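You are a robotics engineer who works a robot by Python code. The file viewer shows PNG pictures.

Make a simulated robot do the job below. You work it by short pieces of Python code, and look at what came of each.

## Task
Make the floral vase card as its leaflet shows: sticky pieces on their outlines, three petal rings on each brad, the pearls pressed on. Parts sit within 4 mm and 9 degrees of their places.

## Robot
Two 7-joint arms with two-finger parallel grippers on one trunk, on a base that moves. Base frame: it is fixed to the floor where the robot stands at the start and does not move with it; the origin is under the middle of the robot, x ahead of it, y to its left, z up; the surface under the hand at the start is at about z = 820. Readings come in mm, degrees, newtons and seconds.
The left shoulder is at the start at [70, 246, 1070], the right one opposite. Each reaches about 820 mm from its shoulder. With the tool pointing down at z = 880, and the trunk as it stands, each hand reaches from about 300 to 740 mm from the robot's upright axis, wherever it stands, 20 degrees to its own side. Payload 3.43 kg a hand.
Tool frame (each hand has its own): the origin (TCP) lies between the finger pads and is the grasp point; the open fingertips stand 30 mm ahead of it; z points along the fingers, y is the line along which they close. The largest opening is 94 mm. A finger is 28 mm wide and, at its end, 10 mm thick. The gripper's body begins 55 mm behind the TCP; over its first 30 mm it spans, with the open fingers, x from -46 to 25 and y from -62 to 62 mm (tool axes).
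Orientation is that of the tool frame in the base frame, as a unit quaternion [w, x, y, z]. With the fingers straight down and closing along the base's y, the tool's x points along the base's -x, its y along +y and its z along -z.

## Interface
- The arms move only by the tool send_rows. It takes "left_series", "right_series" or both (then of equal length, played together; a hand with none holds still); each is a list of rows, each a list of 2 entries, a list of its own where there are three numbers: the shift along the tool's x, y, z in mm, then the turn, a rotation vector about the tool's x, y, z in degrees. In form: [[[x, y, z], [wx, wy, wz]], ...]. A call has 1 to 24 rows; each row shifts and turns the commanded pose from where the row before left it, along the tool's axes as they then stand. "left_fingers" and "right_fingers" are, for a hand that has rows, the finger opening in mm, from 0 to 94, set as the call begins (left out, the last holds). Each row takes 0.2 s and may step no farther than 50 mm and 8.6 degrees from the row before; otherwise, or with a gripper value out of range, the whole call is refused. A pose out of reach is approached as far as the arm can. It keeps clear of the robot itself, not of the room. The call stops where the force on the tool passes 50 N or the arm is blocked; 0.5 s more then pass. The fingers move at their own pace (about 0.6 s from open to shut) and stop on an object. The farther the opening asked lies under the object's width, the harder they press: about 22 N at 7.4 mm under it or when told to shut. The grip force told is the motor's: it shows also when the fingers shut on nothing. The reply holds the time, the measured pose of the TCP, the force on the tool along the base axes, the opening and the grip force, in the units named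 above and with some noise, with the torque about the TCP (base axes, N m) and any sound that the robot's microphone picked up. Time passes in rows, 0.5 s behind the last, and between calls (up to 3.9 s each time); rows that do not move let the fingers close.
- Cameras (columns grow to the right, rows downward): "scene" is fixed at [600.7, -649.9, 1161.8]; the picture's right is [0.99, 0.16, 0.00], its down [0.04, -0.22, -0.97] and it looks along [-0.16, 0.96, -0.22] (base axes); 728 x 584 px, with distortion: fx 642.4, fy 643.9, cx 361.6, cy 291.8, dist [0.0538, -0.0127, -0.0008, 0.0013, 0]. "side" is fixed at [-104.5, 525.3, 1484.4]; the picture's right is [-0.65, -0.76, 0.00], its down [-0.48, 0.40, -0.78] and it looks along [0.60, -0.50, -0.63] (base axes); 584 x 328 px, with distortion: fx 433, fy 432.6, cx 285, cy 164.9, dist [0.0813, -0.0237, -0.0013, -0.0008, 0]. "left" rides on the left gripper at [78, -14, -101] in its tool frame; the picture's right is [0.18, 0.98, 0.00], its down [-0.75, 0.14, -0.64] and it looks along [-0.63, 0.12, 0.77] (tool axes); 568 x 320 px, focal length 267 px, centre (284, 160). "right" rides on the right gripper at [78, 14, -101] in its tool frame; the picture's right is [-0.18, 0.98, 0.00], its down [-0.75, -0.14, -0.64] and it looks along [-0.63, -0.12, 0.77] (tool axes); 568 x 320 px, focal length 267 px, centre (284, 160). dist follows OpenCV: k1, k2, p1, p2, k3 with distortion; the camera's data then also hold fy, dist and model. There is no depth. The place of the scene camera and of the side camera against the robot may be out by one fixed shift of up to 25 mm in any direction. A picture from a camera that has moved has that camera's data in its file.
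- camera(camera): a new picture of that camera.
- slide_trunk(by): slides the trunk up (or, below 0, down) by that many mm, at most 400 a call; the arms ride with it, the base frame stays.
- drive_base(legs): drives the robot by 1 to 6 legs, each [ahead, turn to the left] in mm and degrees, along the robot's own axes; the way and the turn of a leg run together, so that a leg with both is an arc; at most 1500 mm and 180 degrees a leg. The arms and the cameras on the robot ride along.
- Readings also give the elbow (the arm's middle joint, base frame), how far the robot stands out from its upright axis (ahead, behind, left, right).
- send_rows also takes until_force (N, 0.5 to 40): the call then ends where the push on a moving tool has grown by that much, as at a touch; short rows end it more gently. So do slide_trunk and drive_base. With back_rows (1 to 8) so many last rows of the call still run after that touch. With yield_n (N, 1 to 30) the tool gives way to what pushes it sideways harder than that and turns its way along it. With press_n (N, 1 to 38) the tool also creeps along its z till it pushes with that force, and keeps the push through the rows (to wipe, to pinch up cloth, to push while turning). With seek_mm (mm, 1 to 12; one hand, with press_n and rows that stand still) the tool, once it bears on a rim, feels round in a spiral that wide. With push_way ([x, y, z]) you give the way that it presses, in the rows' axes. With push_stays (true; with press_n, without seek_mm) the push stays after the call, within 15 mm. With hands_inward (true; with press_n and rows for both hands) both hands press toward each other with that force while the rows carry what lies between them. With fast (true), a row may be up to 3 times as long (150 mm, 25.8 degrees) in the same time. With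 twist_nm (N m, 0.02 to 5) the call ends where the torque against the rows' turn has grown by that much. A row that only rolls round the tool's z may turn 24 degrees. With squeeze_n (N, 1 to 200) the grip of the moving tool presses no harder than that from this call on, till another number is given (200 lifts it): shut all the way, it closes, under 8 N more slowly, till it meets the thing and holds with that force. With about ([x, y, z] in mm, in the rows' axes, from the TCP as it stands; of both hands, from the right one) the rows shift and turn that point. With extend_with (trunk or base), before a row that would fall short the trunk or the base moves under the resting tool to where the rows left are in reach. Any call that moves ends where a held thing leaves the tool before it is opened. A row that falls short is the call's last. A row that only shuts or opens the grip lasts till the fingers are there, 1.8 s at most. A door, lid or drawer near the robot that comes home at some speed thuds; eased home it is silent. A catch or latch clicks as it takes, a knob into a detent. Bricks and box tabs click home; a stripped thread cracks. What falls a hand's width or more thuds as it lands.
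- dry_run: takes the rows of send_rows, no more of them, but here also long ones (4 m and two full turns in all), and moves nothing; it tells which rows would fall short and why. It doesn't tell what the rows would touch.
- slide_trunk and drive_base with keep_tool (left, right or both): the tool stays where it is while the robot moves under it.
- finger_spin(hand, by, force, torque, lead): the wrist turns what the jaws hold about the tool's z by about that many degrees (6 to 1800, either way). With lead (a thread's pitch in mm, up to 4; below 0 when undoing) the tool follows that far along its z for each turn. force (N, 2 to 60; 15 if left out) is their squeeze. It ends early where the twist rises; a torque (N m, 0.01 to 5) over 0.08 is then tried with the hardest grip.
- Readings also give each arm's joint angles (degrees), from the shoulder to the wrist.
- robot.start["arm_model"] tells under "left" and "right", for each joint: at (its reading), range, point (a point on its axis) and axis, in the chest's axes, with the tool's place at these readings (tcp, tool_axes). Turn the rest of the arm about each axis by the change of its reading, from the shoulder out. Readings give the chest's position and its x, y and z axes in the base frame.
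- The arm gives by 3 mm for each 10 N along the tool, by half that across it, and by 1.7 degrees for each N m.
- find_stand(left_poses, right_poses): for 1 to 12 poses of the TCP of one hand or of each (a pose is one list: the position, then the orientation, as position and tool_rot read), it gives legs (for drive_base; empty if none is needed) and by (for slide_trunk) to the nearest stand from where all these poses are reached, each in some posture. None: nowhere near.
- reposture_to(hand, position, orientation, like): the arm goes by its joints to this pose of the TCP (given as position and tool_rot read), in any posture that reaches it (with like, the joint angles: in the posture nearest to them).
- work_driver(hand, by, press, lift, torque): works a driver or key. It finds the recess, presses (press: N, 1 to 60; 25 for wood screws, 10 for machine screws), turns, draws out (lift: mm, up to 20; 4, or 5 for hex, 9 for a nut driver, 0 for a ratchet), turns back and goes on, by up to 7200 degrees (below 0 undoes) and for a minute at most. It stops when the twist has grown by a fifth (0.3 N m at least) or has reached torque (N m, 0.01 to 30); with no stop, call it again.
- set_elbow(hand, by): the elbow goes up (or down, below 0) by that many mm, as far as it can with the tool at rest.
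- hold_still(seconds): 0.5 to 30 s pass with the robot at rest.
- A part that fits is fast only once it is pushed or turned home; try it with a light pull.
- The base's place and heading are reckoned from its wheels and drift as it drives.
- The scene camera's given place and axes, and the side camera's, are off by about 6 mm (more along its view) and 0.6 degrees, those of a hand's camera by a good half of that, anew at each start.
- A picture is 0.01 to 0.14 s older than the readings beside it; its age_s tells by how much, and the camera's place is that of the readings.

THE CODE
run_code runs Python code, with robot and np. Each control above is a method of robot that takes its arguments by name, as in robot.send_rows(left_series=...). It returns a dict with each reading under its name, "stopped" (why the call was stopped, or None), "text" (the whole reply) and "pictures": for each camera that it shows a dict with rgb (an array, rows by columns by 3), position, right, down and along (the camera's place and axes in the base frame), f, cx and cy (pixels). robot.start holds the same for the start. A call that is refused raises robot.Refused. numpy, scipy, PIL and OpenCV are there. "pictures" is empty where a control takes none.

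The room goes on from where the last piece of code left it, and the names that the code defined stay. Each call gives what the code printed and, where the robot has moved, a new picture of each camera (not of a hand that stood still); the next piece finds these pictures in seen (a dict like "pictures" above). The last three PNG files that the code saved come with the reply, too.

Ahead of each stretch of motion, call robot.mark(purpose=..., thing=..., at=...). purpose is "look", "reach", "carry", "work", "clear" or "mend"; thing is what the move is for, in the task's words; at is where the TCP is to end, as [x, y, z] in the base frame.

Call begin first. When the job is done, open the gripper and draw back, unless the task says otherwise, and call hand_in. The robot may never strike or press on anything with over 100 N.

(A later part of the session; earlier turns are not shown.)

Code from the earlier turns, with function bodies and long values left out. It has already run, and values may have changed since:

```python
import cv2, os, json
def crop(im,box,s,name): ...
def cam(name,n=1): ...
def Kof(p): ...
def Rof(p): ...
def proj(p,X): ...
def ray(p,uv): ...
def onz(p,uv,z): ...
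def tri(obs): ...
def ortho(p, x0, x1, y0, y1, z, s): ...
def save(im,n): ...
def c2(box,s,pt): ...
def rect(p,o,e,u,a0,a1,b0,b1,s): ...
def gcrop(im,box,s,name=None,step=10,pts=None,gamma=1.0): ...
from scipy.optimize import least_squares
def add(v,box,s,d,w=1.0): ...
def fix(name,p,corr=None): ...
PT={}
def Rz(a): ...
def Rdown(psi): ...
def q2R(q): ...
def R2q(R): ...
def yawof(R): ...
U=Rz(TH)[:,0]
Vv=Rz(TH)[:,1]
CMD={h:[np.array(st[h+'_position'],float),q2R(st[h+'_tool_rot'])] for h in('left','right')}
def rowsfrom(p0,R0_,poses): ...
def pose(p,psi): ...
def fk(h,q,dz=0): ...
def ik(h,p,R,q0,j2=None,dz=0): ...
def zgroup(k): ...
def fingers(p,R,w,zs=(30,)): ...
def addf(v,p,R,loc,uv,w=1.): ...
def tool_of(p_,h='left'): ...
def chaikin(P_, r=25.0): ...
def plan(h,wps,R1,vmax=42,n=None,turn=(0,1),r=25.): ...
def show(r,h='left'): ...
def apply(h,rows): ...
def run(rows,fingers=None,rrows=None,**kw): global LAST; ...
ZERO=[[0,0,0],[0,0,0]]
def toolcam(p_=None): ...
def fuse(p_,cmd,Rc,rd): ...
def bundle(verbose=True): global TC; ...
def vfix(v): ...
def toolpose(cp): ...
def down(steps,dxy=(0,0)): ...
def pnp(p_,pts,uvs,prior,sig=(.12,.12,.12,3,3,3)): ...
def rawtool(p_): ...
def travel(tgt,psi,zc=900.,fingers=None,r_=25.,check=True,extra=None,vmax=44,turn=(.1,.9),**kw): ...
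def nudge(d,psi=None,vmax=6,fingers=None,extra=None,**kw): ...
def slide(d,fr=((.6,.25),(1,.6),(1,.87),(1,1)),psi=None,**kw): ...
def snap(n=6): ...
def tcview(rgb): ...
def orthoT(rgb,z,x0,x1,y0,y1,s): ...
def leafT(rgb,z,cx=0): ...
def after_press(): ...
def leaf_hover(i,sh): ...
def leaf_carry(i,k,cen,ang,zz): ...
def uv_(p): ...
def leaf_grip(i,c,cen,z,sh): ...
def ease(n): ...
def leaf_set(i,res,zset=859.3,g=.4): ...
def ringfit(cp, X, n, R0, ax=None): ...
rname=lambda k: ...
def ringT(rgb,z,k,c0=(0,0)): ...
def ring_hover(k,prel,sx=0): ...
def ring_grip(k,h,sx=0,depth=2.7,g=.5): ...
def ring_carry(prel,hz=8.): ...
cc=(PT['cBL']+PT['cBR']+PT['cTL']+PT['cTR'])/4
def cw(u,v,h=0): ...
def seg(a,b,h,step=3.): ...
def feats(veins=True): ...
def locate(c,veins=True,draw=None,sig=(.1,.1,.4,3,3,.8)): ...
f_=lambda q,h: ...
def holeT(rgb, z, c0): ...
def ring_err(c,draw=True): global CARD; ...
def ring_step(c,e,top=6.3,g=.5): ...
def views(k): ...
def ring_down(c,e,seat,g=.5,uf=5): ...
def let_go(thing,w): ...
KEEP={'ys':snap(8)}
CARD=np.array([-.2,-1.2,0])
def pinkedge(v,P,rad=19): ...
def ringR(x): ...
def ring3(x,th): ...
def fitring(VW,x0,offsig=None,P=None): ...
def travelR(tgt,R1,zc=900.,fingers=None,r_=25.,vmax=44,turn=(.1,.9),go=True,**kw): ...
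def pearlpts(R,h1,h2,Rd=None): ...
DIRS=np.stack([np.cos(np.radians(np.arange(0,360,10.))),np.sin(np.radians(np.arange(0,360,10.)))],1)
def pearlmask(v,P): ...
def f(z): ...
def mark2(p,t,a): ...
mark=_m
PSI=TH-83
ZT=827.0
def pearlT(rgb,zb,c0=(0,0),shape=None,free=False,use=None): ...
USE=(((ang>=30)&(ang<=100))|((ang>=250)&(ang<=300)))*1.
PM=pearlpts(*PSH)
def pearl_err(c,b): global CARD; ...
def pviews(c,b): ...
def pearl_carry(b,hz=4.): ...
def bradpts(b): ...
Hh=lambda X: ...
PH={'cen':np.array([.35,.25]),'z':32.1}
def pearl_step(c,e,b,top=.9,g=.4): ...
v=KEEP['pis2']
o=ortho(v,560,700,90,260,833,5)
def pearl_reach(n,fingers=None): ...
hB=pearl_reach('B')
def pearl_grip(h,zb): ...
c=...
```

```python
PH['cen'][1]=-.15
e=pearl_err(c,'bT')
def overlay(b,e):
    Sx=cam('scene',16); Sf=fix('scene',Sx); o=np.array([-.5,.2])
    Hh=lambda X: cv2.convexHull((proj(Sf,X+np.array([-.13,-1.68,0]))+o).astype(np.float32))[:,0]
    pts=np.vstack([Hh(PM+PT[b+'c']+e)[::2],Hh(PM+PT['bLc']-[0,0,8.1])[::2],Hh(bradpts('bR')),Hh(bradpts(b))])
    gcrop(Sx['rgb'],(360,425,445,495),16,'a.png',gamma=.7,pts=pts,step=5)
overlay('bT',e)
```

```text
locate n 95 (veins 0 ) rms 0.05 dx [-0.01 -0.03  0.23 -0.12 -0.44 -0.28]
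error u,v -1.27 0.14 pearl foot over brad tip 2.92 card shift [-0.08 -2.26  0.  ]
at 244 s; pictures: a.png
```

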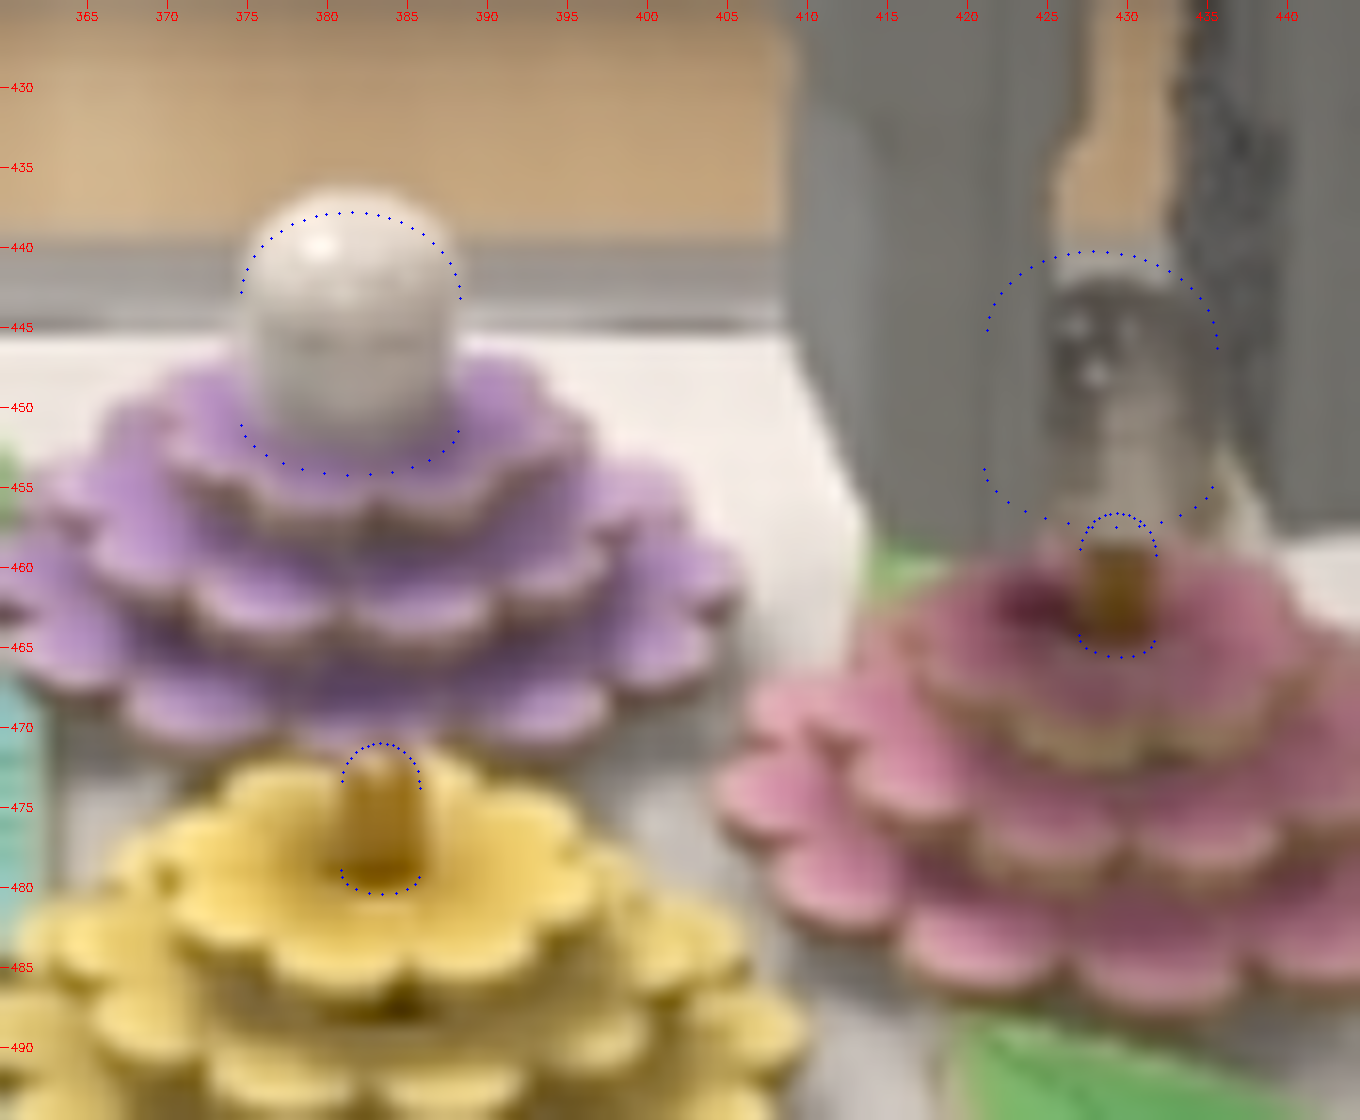

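```python
PH.update(z=33.3,cen=np.array([-.85,-.15])); e=pearl_err(c,'bT')
mark('work','pearl',CMD['left'][0]+[1,.4,-10.5])
r=run(down([0.2,.6,.7,.8,1.0,1.5,1.8,1.8,1.4],-.88*e[:2]),until_force=4)
c=snap(8); e=pearl_err(c,'bT'); Sx=pviews(c,'bT')
```

```text
locate n 95 (veins 0 ) rms 0.05 dx [-0.01 -0.03  0.23 -0.09 -0.28 -0.14]
error u,v -1.22 -0.32 pearl foot over brad tip 2.12 card shift [-0.08 -2.26  0.  ]
t 246.6 stop: None pos [564.  -74.3 877.9] err [-0.22  0.62 -0.08] rot err [0.05 0.25 0.41] F [0.1, 0.5, -0.1] w 13.1 grip 18.9 q [100.2, -7.8, 70.1, 50.3, -38.7, -97.0, 10.8]
    {"left joints allow a turn about the tool's z of": [190.0, -180.0]}
locate n 96 (veins 0 ) rms 0.04 dx [-0.01 -0.02  0.22 -0.92  0.47  0.73]
error u,v -0.13 0.19 pearl foot over brad tip -6.92 card shift [ 0.22 -0.97  0.  ]
at 247 s; pictures: scene, left, side, a.png
```

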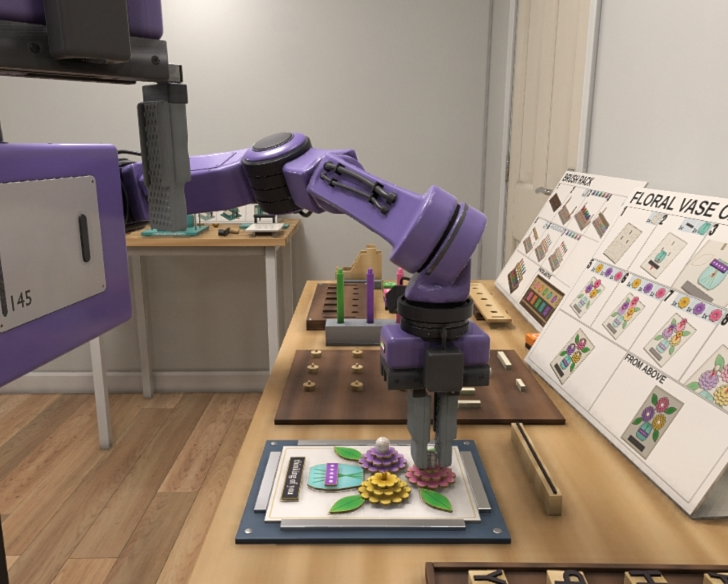

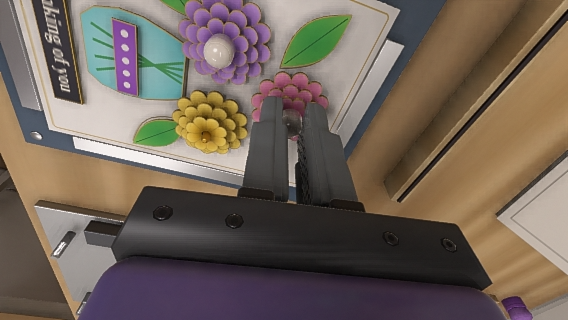

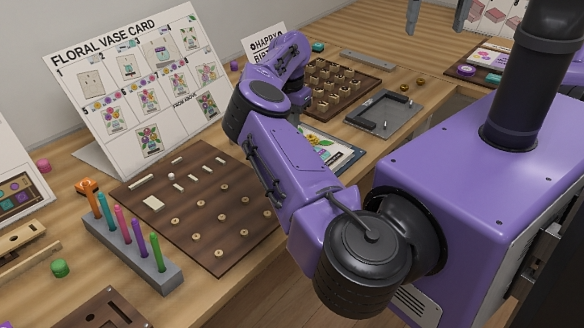

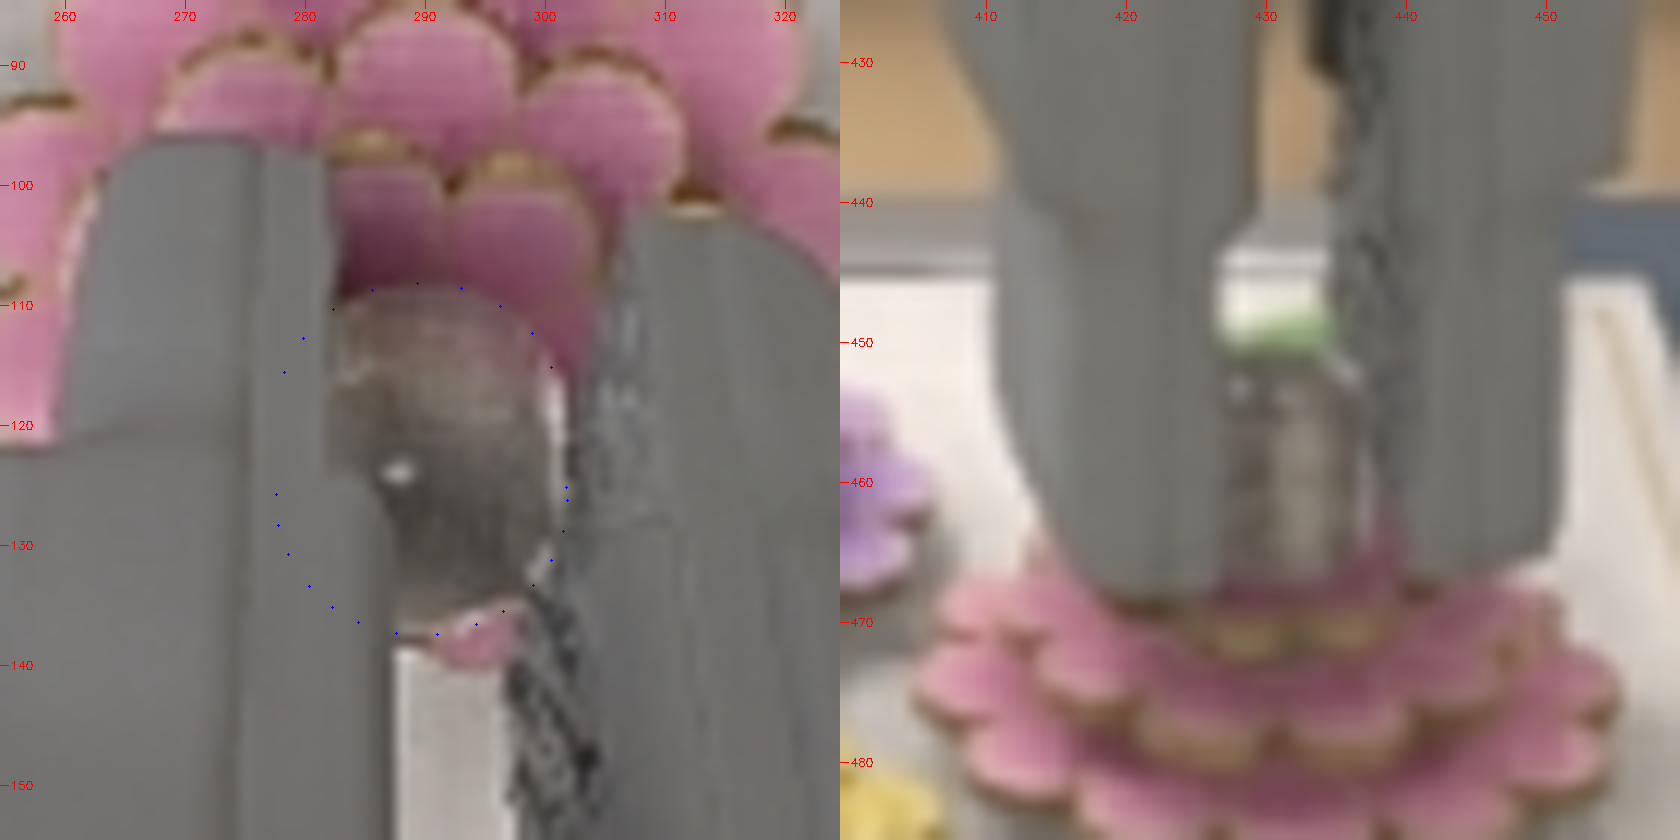

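```python
def pearl_press(b):
    r=run([ZERO]*7,press_n=18); print('HEARD',r.get('heard'))
    c=snap(8); e=pearl_err(c,b)
    if 'snap' not in str(r.get('heard')): pviews(c,b); return False
    z=(r['left_position'][2]+PH['cp']['tool'][0][2])/2
    CMD['left'][0][2]=z-8.8
    mark('clear','pearl',[CMD['left'][0][0],CMD['left'][0][1],z+1])
    r=run(down([-4.5,-3.3]))
    r=run(down([-2.]),fingers=22)
    c=snap(8); pearl_err(c,b); pviews(c,b)
    p=np.array(r['left_position']); pv=PH['cp']['tool'][0]+CARD
    CMD['left'][0]=np.r_[(CMD['left'][0][:2]*2+p[:2]+pv[:2])/4,(CMD['left'][0][2]+p[2]+pv[2])/3]
    return True
print(pearl_press('bT'))
```

```text
t 248.1 stop: None pos [564.8 -75.8 874.2] err [ 0.58 -0.88 -3.78] rot err [-0.07 -0.09  0.51] F [0.1, 0.4, 18.3] w 13.1 grip 18.8 q [99.9, -8.0, 69.6, 50.0, -39.1, -95.9, 10.3]
    {'left_mean force': [0.18, 0.5, 12.77], 'right_mean force': [-0.12, -0.05, -0.01], "left joints allow a turn about the tool's z of": [190.0, -180.0], 'heard': 'snap'}
HEARD snap
locate n 96 (veins 0 ) rms 0.06 dx [ 0.05 -0.06  0.18 -0.71 -0.78 -0.76]
error u,v -0.04 0.09 pearl foot over brad tip -10.26 card shift [ 0.95 -2.27  0.  ]
t 248.8 stop: None pos [564.3 -75.4 874.7] err [ 0.08 -0.48  1.44] rot err [-0.02  0.16  0.41] F [1.5, 0.2, 2.3] w 13.1 grip 18.3 q [100.5, -7.6, 69.4, 51.0, -38.6, -95.9, 10.6]
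    {"left joints allow a turn about the tool's z of": [190.0, -180.0]}
t 249.6 stop: None pos [562.8 -76.2 875.4] err [-1.42 -1.28  0.14] rot err [-0.02  0.16  0.41] F [0.5, 0.0, 0.7] w 21.4 grip 0.1 q [100.5, -7.9, 69.4, 50.6, -38.4, -96.2, 10.6]
    {"left joints allow a turn about the tool's z of": [190.0, -180.0]}
locate n 95 (veins 0 ) rms 0.05 dx [ 0.01 -0.04  0.2   0.88  0.56  0.17]
error u,v -0.29 -0.44 pearl foot over brad tip -8.42 card shift [-0.72 -1.85  0.  ]
True
at 250 s; pictures: scene, left, side, a.png
```

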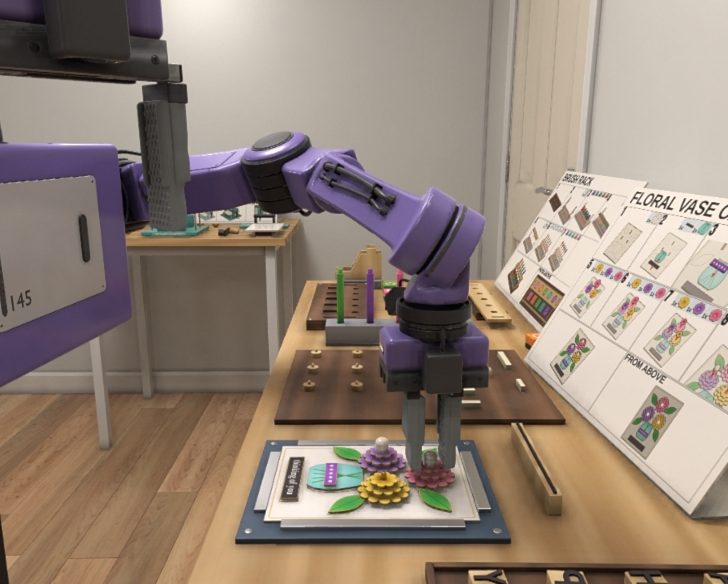

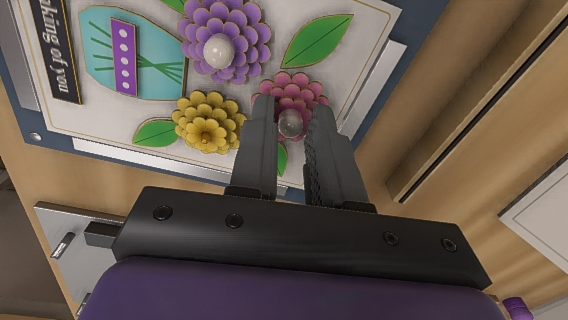

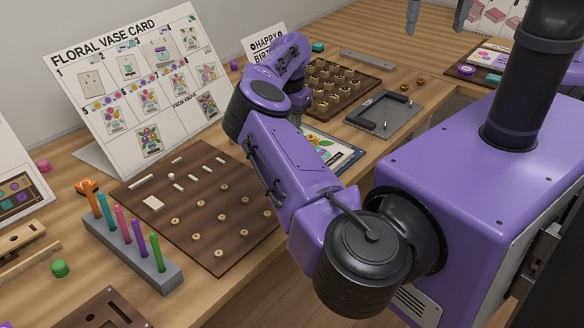

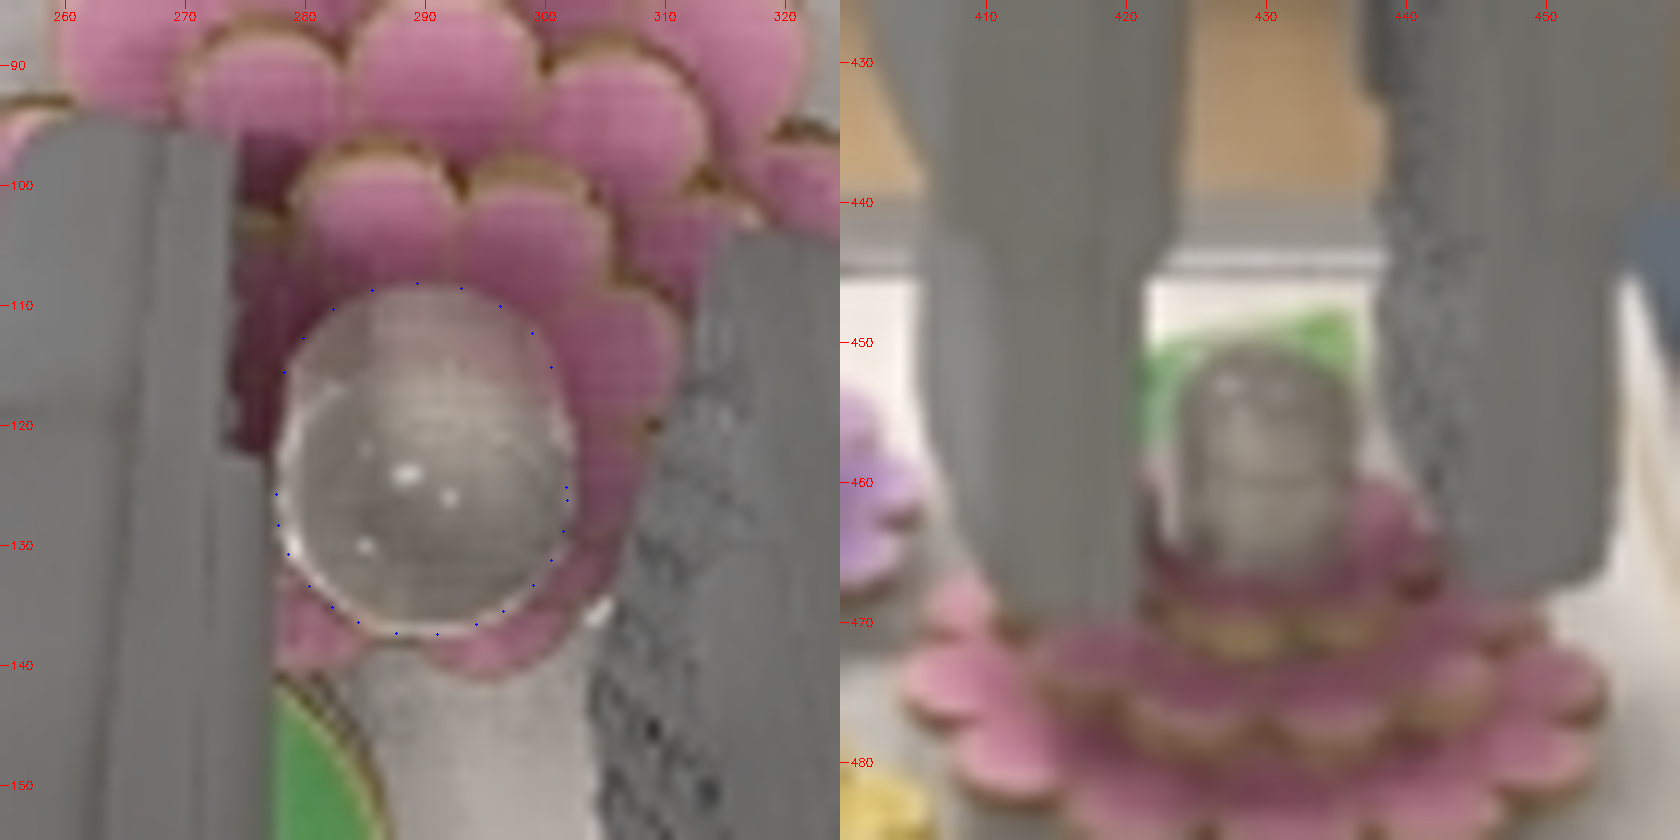

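```python
PT['pC']=np.array([625.7,227.0,ZT])
hC=pearl_reach('C')
```

```text
t 252.4 stop: None pos [624.3 228.5 860.5] err [-1.4  1.5 -0.5] rot err [-0.11  0.23  0.41] F [0.6, 0.1, 0.3] w 21.4 grip 0.1 q [99.5, 32.1, 69.4, 66.5, -47.4, -95.0, -13.0]
    {"left joints allow a turn about the tool's z of": [170.0, -230.0]}
predicted [-2.44  1.47 34.09] seen [-1.1   0.79] zb 33.5977262911166 0.2115683946447824
at 252 s; pictures: scene, left, side, a.png
```

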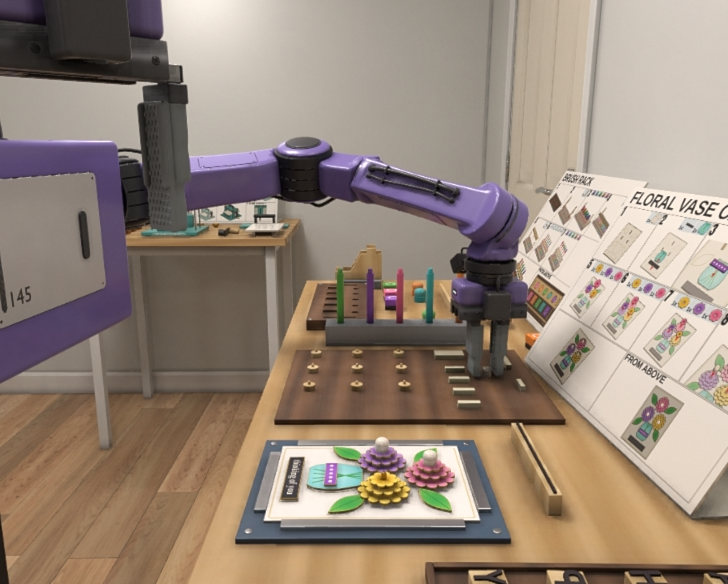

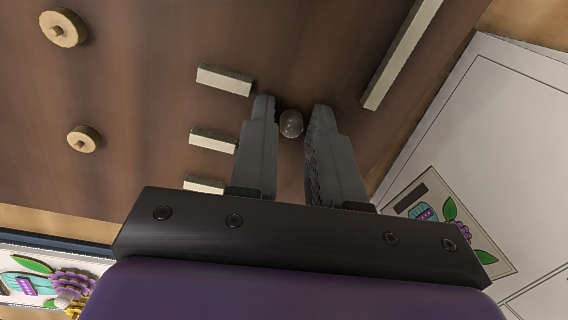

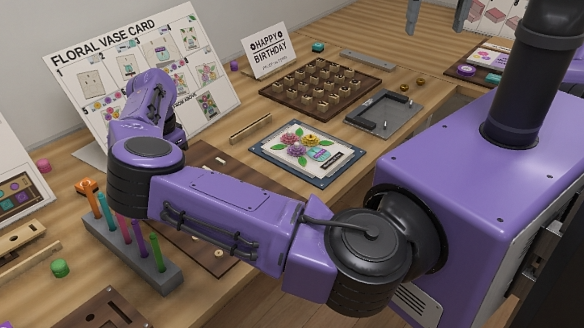

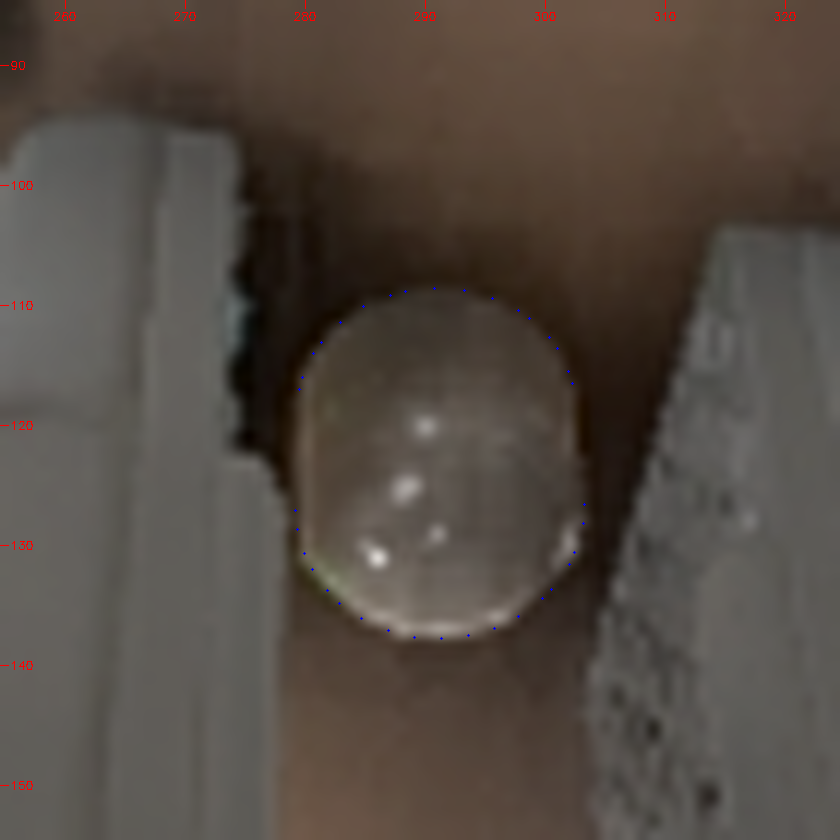

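```python
def pearl_grip(h,zb):
    r=run([ZERO],fingers=5)
    c=snap(10); x0_,_,_=pearlT(h[0]['rgb'],zb,h[1]); x,H,rm=pearlT(c['rgb'],zb,(x0_[0],.1),use=USE); print('before',x0_[:2],'held',x[:2],rm)
    PH.update(cen=np.array([x[0] if abs(x[0]-x0_[0])<.8 else x0_[0],np.clip(x[1],-.15,.3)]),z=zb); gcrop(c['rgb'],(255,85,325,155),12,'b.png',gamma=.6,pts=H)
    return 12<r['left_gripper_width']<14.5 and r['left_finger_force']>12
def overlay(b,e,name='c.png'):
    Sx=cam('scene',16); Sf=fix('scene',Sx); o=np.array([-.5,.2])
    Hh=lambda X: cv2.convexHull((proj(Sf,X+np.array([-.13,-1.68,0]))+o).astype(np.float32))[:,0]
    pts=np.vstack([Hh(PM+PT[b+'c']+e)[::2],Hh(PM+PT['bTc']-[0,0,8.1])[::2],Hh(bradpts(b))])
    gcrop(Sx['rgb'],(360,430,445,495),16,name,gamma=.7,pts=pts,step=5)
if pearl_grip(hC,33.4):
    c,e=pearl_carry('bR',hz=3.8); overlay('bR',e)
```

```text
t 253.0 stop: None pos [624.5 228.3 860.4] err [-1.2  1.3 -0.6] rot err [-0.11  0.23  0.32] F [0.3, 0.4, -0.4] w 12.9 grip 16.6 q [99.5, 32.0, 69.4, 66.4, -47.4, -95.0, -13.0]
    {'left_mean force': [-0.04, -0.12, -0.32], 'right_mean force': [0.05, -0.09, 0.14], "left joints allow a turn about the tool's z of": [170.0, -230.0]}
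before [-0.99  0.75] held [-1.23  0.06] 0.3051774804073044
t 256.0 stop: None pos [ 522.8 -109.4  888.2] err [ 0.06  0.69 -0.28] rot err [-0.11  0.23  0.41] F [-0.6, 0.0, 0.3] w 12.9 grip 16.1 q [104.6, -9.9, 68.7, 57.3, -36.1, -94.2, 17.0]
    {"left joints allow a turn about the tool's z of": [210.0, -150.0]}
locate n 92 (veins 0 ) rms 0.05 dx [-0.   -0.02  0.22 -0.03  0.53  0.7 ]
error u,v 0.33 0.18 pearl foot over brad tip 3.02 card shift [-0.46 -1.13  0.  ]
at 256 s; pictures: scene, left, side, b.png, a.png, c.png
```

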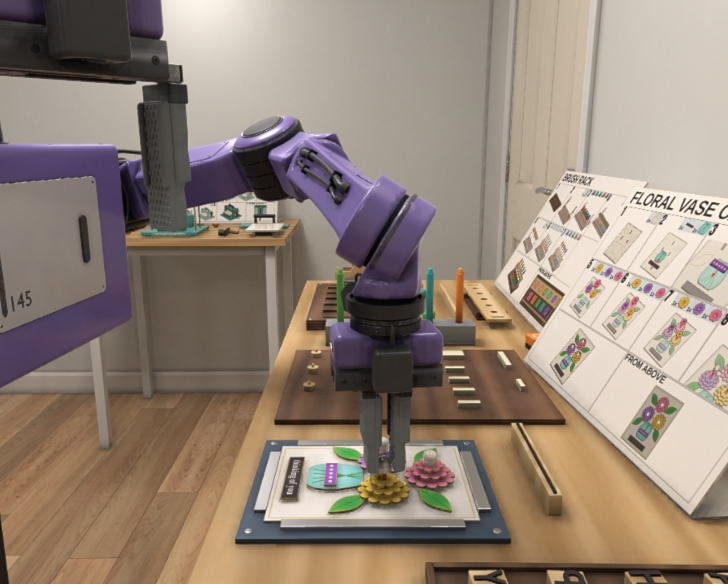

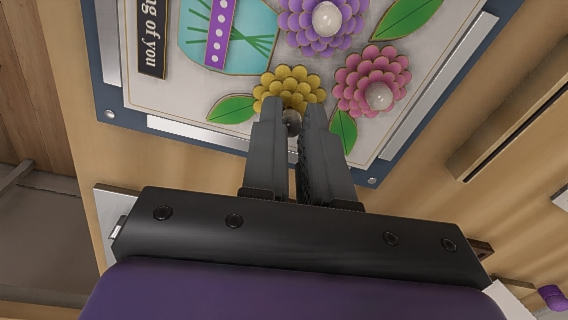

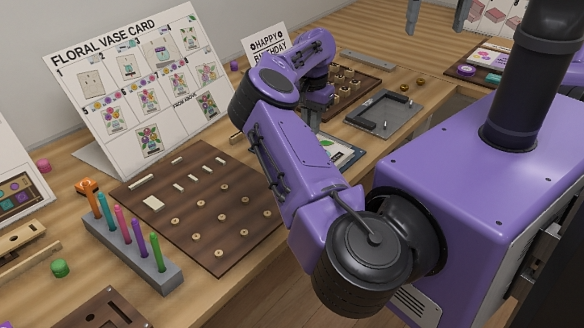

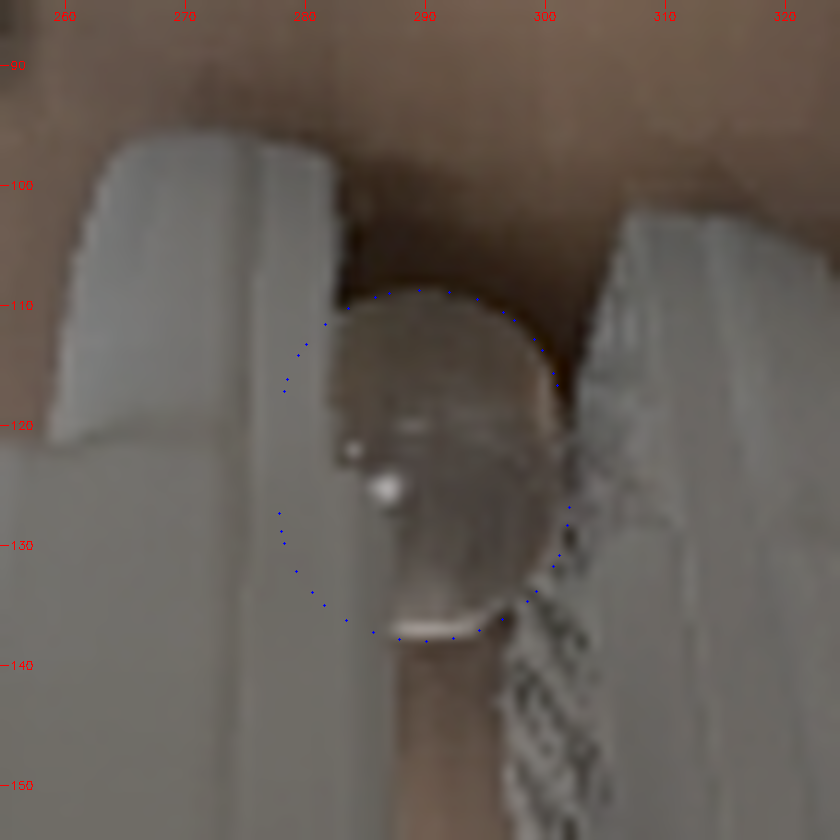

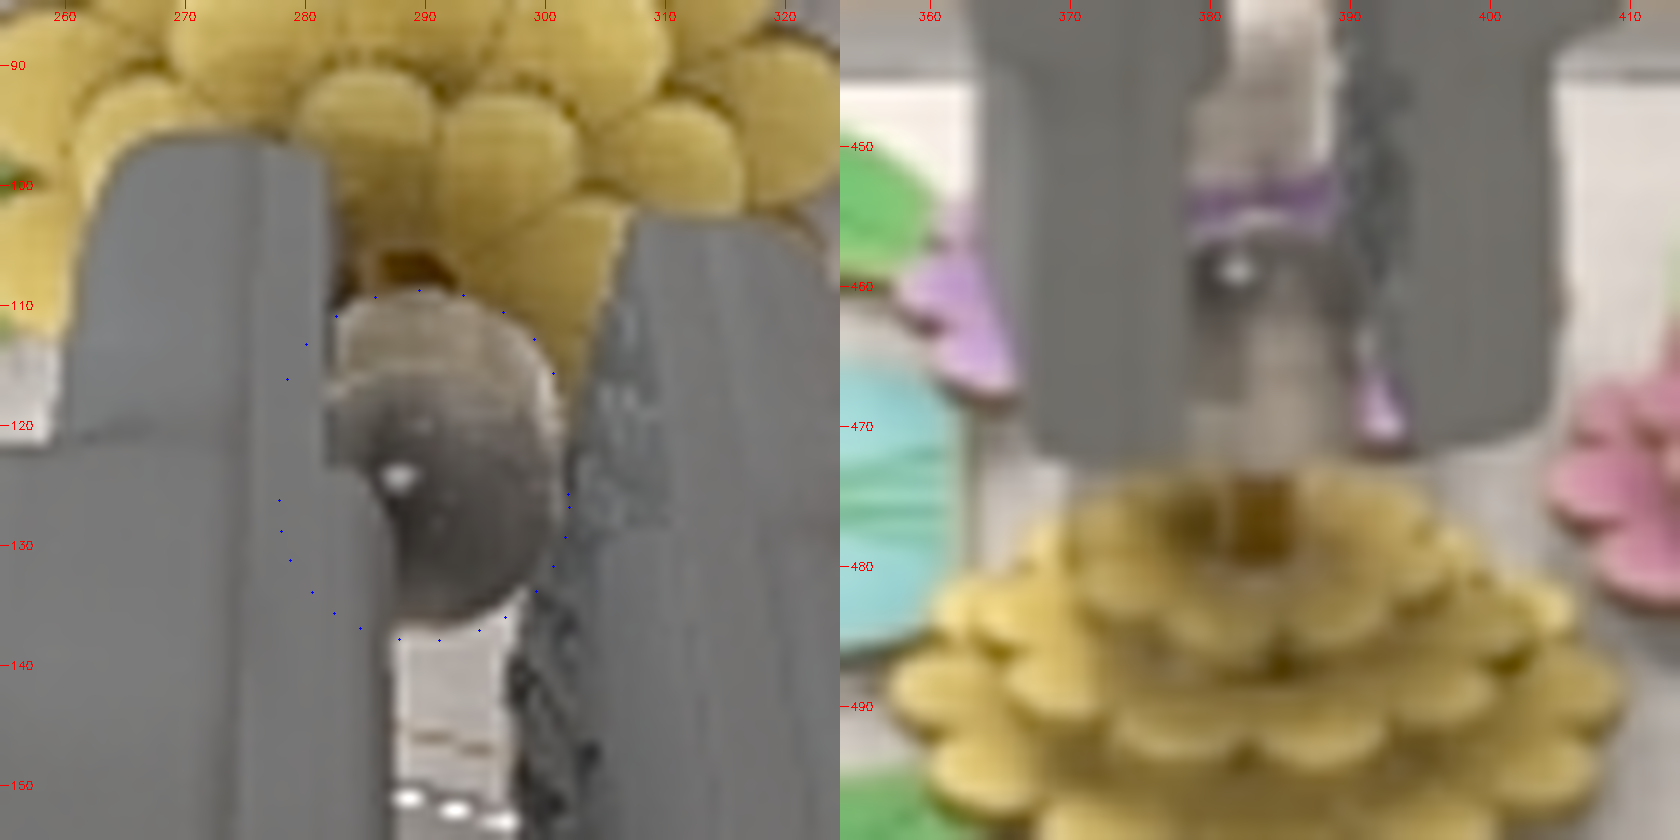

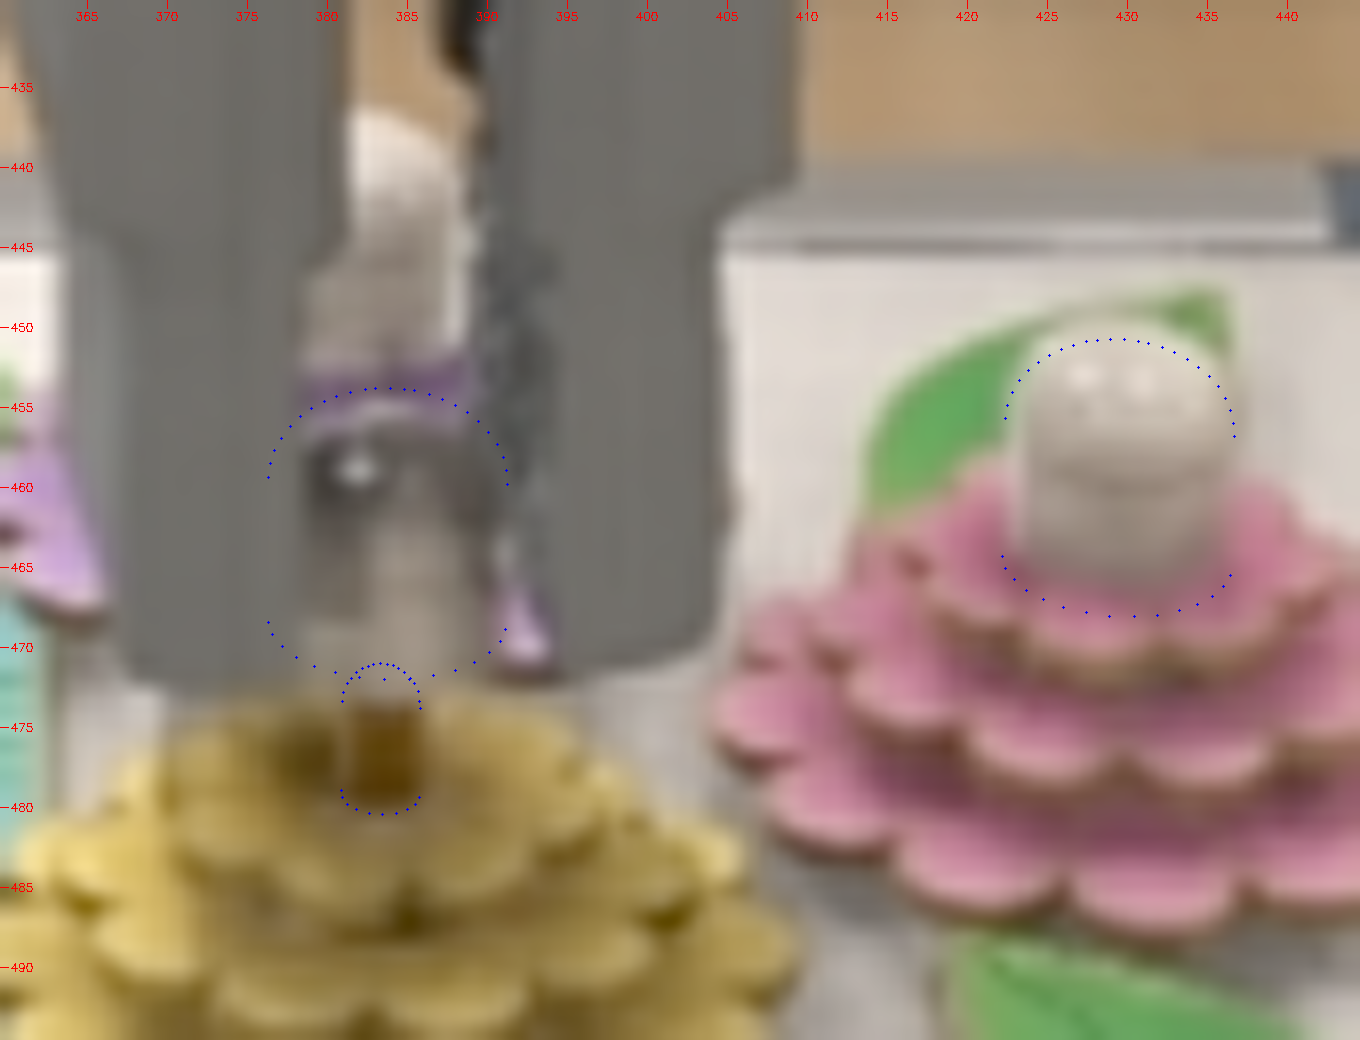

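```python
PH.update(z=34.2,cen=np.array([-1.6,-.1])); e=pearl_err(c,'bR')
mark('work','pearl',CMD['left'][0]+[0,0,-11])
r=run(down([0.6,.7,.7,.8,1.1,1.6,1.8,1.6,1.0],-.5*e[:2]),until_force=4)
c=snap(8); e=pearl_err(c,'bR'); Sx=pviews(c,'bR')
if not r['stopped'] and e[2]<-5.5 and np.hypot(e[0],e[1])<.9:
    print(pearl_press('bR'))
```

```text
locate n 92 (veins 0 ) rms 0.05 dx [-0.   -0.02  0.22 -0.03  0.28  0.49]
error u,v 0.22 -0.21 pearl foot over brad tip 2.22 card shift [-0.46 -1.13  0.  ]
t 258.3 stop: None pos [ 522.8 -109.5  879.6] err [0.19 0.5  1.02] rot err [0.05 0.25 0.41] F [-0.5, 0.7, -0.1] w 12.9 grip 16.4 q [103.3, -9.7, 69.2, 57.4, -37.7, -94.0, 17.3]
    {"left joints allow a turn about the tool's z of": [200.0, -150.0]}
locate n 93 (veins 0 ) rms 0.05 dx [-0.01 -0.01  0.2   0.58 -0.53  0.28]
error u,v 0.14 0.44 pearl foot over brad tip -6.89 card shift [-0.73 -1.89  0.  ]
t 259.8 stop: None pos [ 523.3 -110.7  873.6] err [ 0.69 -0.7  -4.98] rot err [-0.23 -0.11  0.57] F [0.6, 1.3, 17.1] w 13.0 grip 15.8 q [102.9, -9.8, 68.7, 57.3, -38.2, -92.9, 16.9]
    {'left_mean force': [-0.06, 0.7, 11.8], 'right_mean force': [-0.1, -0.12, 0.16], "left joints allow a turn about the tool's z of": [200.0, -150.0], 'heard': 'snap'}
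HEARD snap
locate n 93 (veins 0 ) rms 0.06 dx [ 0.05 -0.04  0.24 -0.11 -0.54 -1.06]
error u,v 0.15 0.22 pearl foot over brad tip -11.08 card shift [ 0.02 -2.49  0.  ]
t 260.5 stop: None pos [ 523.4 -110.8  873.8] err [ 0.79 -0.8   0.81] rot err [0.   0.   0.41] F [-0.7, 1.5, 3.8] w 12.9 grip 16.2 q [103.3, -9.9, 68.5, 57.4, -37.7, -93.1, 16.9]
    {"left joints allow a turn about the tool's z of": [200.0, -150.0]}
t 261.6 stop: None pos [ 522.3 -110.2  874.8] err [-0.31 -0.2  -0.19] rot err [-0.02  0.16  0.41] F [-0.2, 0.2, 0.1] w 21.9 grip 0.0 q [103.4, -9.9, 68.5, 57.4, -37.5, -93.2, 16.9]
    {"left joints allow a turn about the tool's z of": [200.0, -150.0]}
locate n 92 (veins 0 ) rms 0.04 dx [ 0.01 -0.03  0.26  0.27  0.32  0.01]
error u,v 0.17 -0.36 pearl foot over brad tip -10.39 card shift [-0.68 -1.87  0.  ]
True
at 262 s; pictures: scene, left, side, a.png
```

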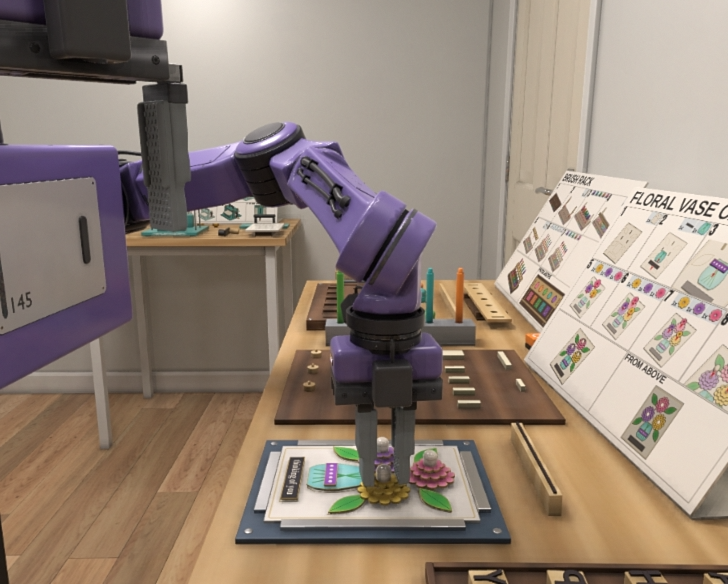

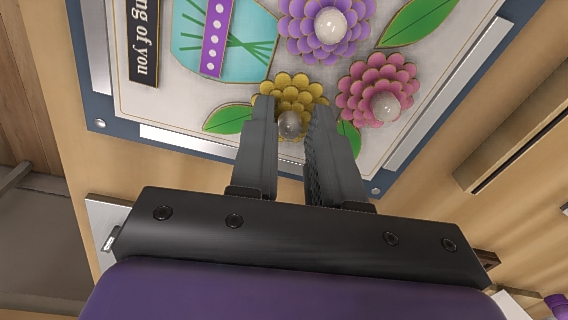

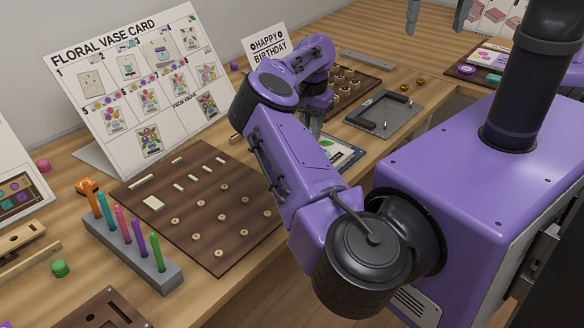

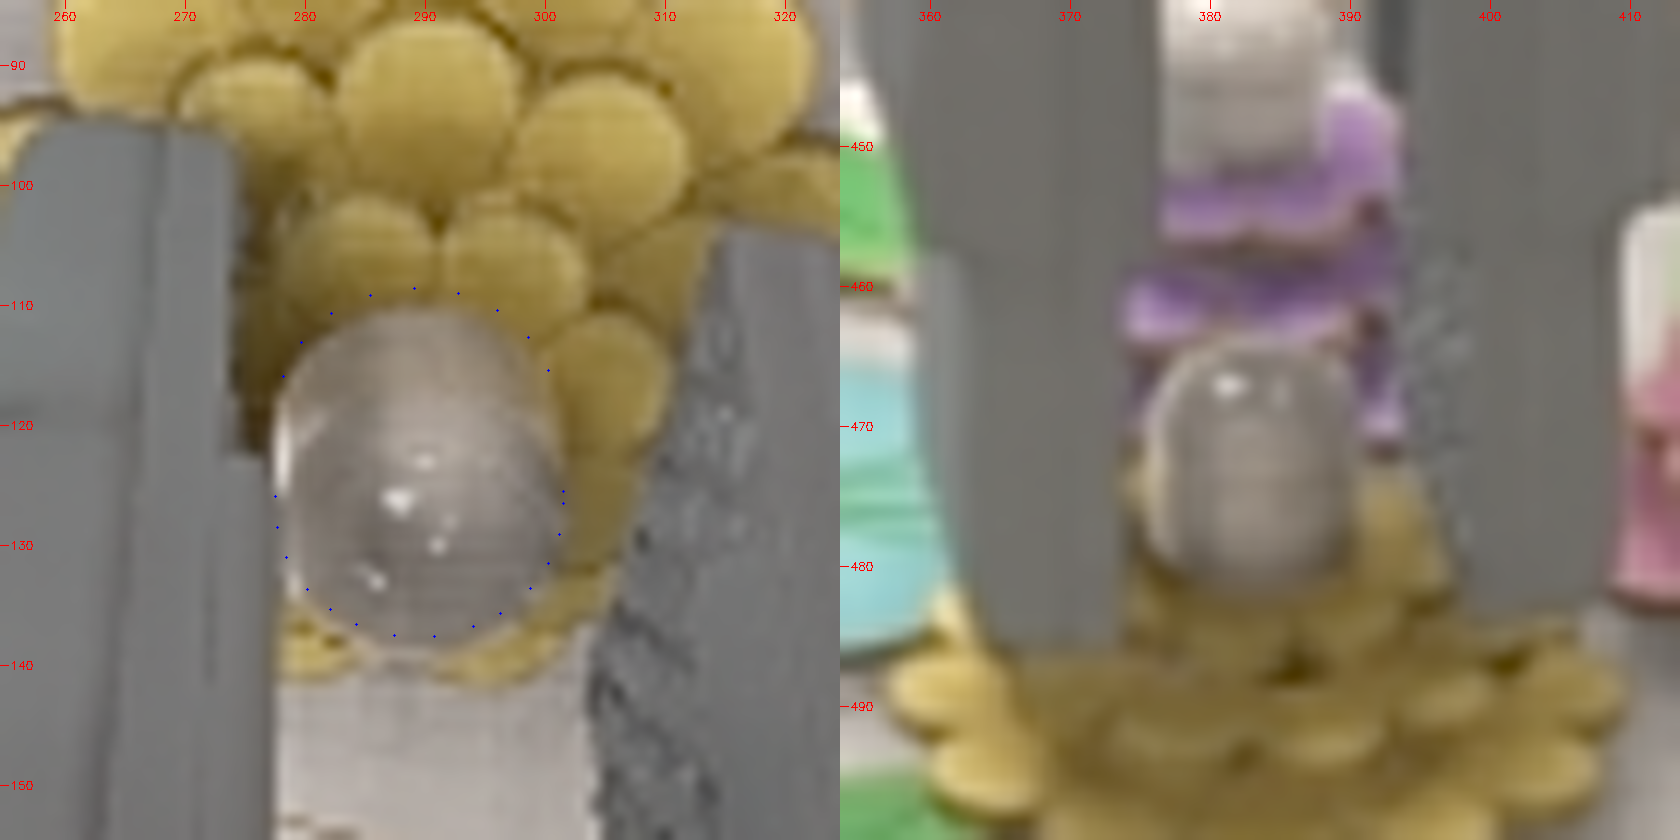

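```python
tgt=cw(-30,25); tgt[2]=1030.
mark('clear','floral vase card',tgt)
p0=CMD['left'][0]
rows=plan('left',[np.array([p0[0],p0[1],935.]),tgt],Rdown(PSI),r=25.,vmax=36)
t=robot.dry_run(left_series=rows)['text']; print(t)
if t.startswith('every'): r=run(rows,fingers=44)
c=snap(12); KEEP['end']=c; cp=locate(c,veins=False)
def orthoC(cp,h,s=6):
    us=np.arange(105,-105,-1/s); vs=np.arange(80,-80,-1/s); Uu,Vw=np.meshgrid(us,vs,indexing='ij')
    X=cc+Uu[...,None]*U+Vw[...,None]*Vv+[0,0,h]; uv=proj(cp,X.reshape(-1,3)).astype(np.float32)
    return cv2.remap(cp['rgb'],uv[:,0].reshape(Uu.shape),uv[:,1].reshape(Uu.shape),cv2.INTER_CUBIC)
Sx=cam('scene',16)
save(orthoC(cp,2.5,5),'a.png'); gcrop(Sx['rgb'],(235,420,515,550),6,'b.png',step=0)
```

```text
every row is in reach
t 263.7 stop: None pos [ 473.5  -64.  1031.8] err [ 0.4  -0.04  1.8 ] rot err [0.   0.   0.41] F [-0.4, 0.6, -0.3] w 43.9 grip 0.1 q [122.7, 3.2, 74.8, 75.0, -21.5, -105.9, 26.9]
    {"left joints allow a turn about the tool's z of": [240.0, -170.0]}
locate n 136 (veins 0 ) rms 0.05 dx [ 0.03  0.01  0.3   0.64 -0.87  1.02]
at 264 s; pictures: scene, left, side, a.png, b.png
```

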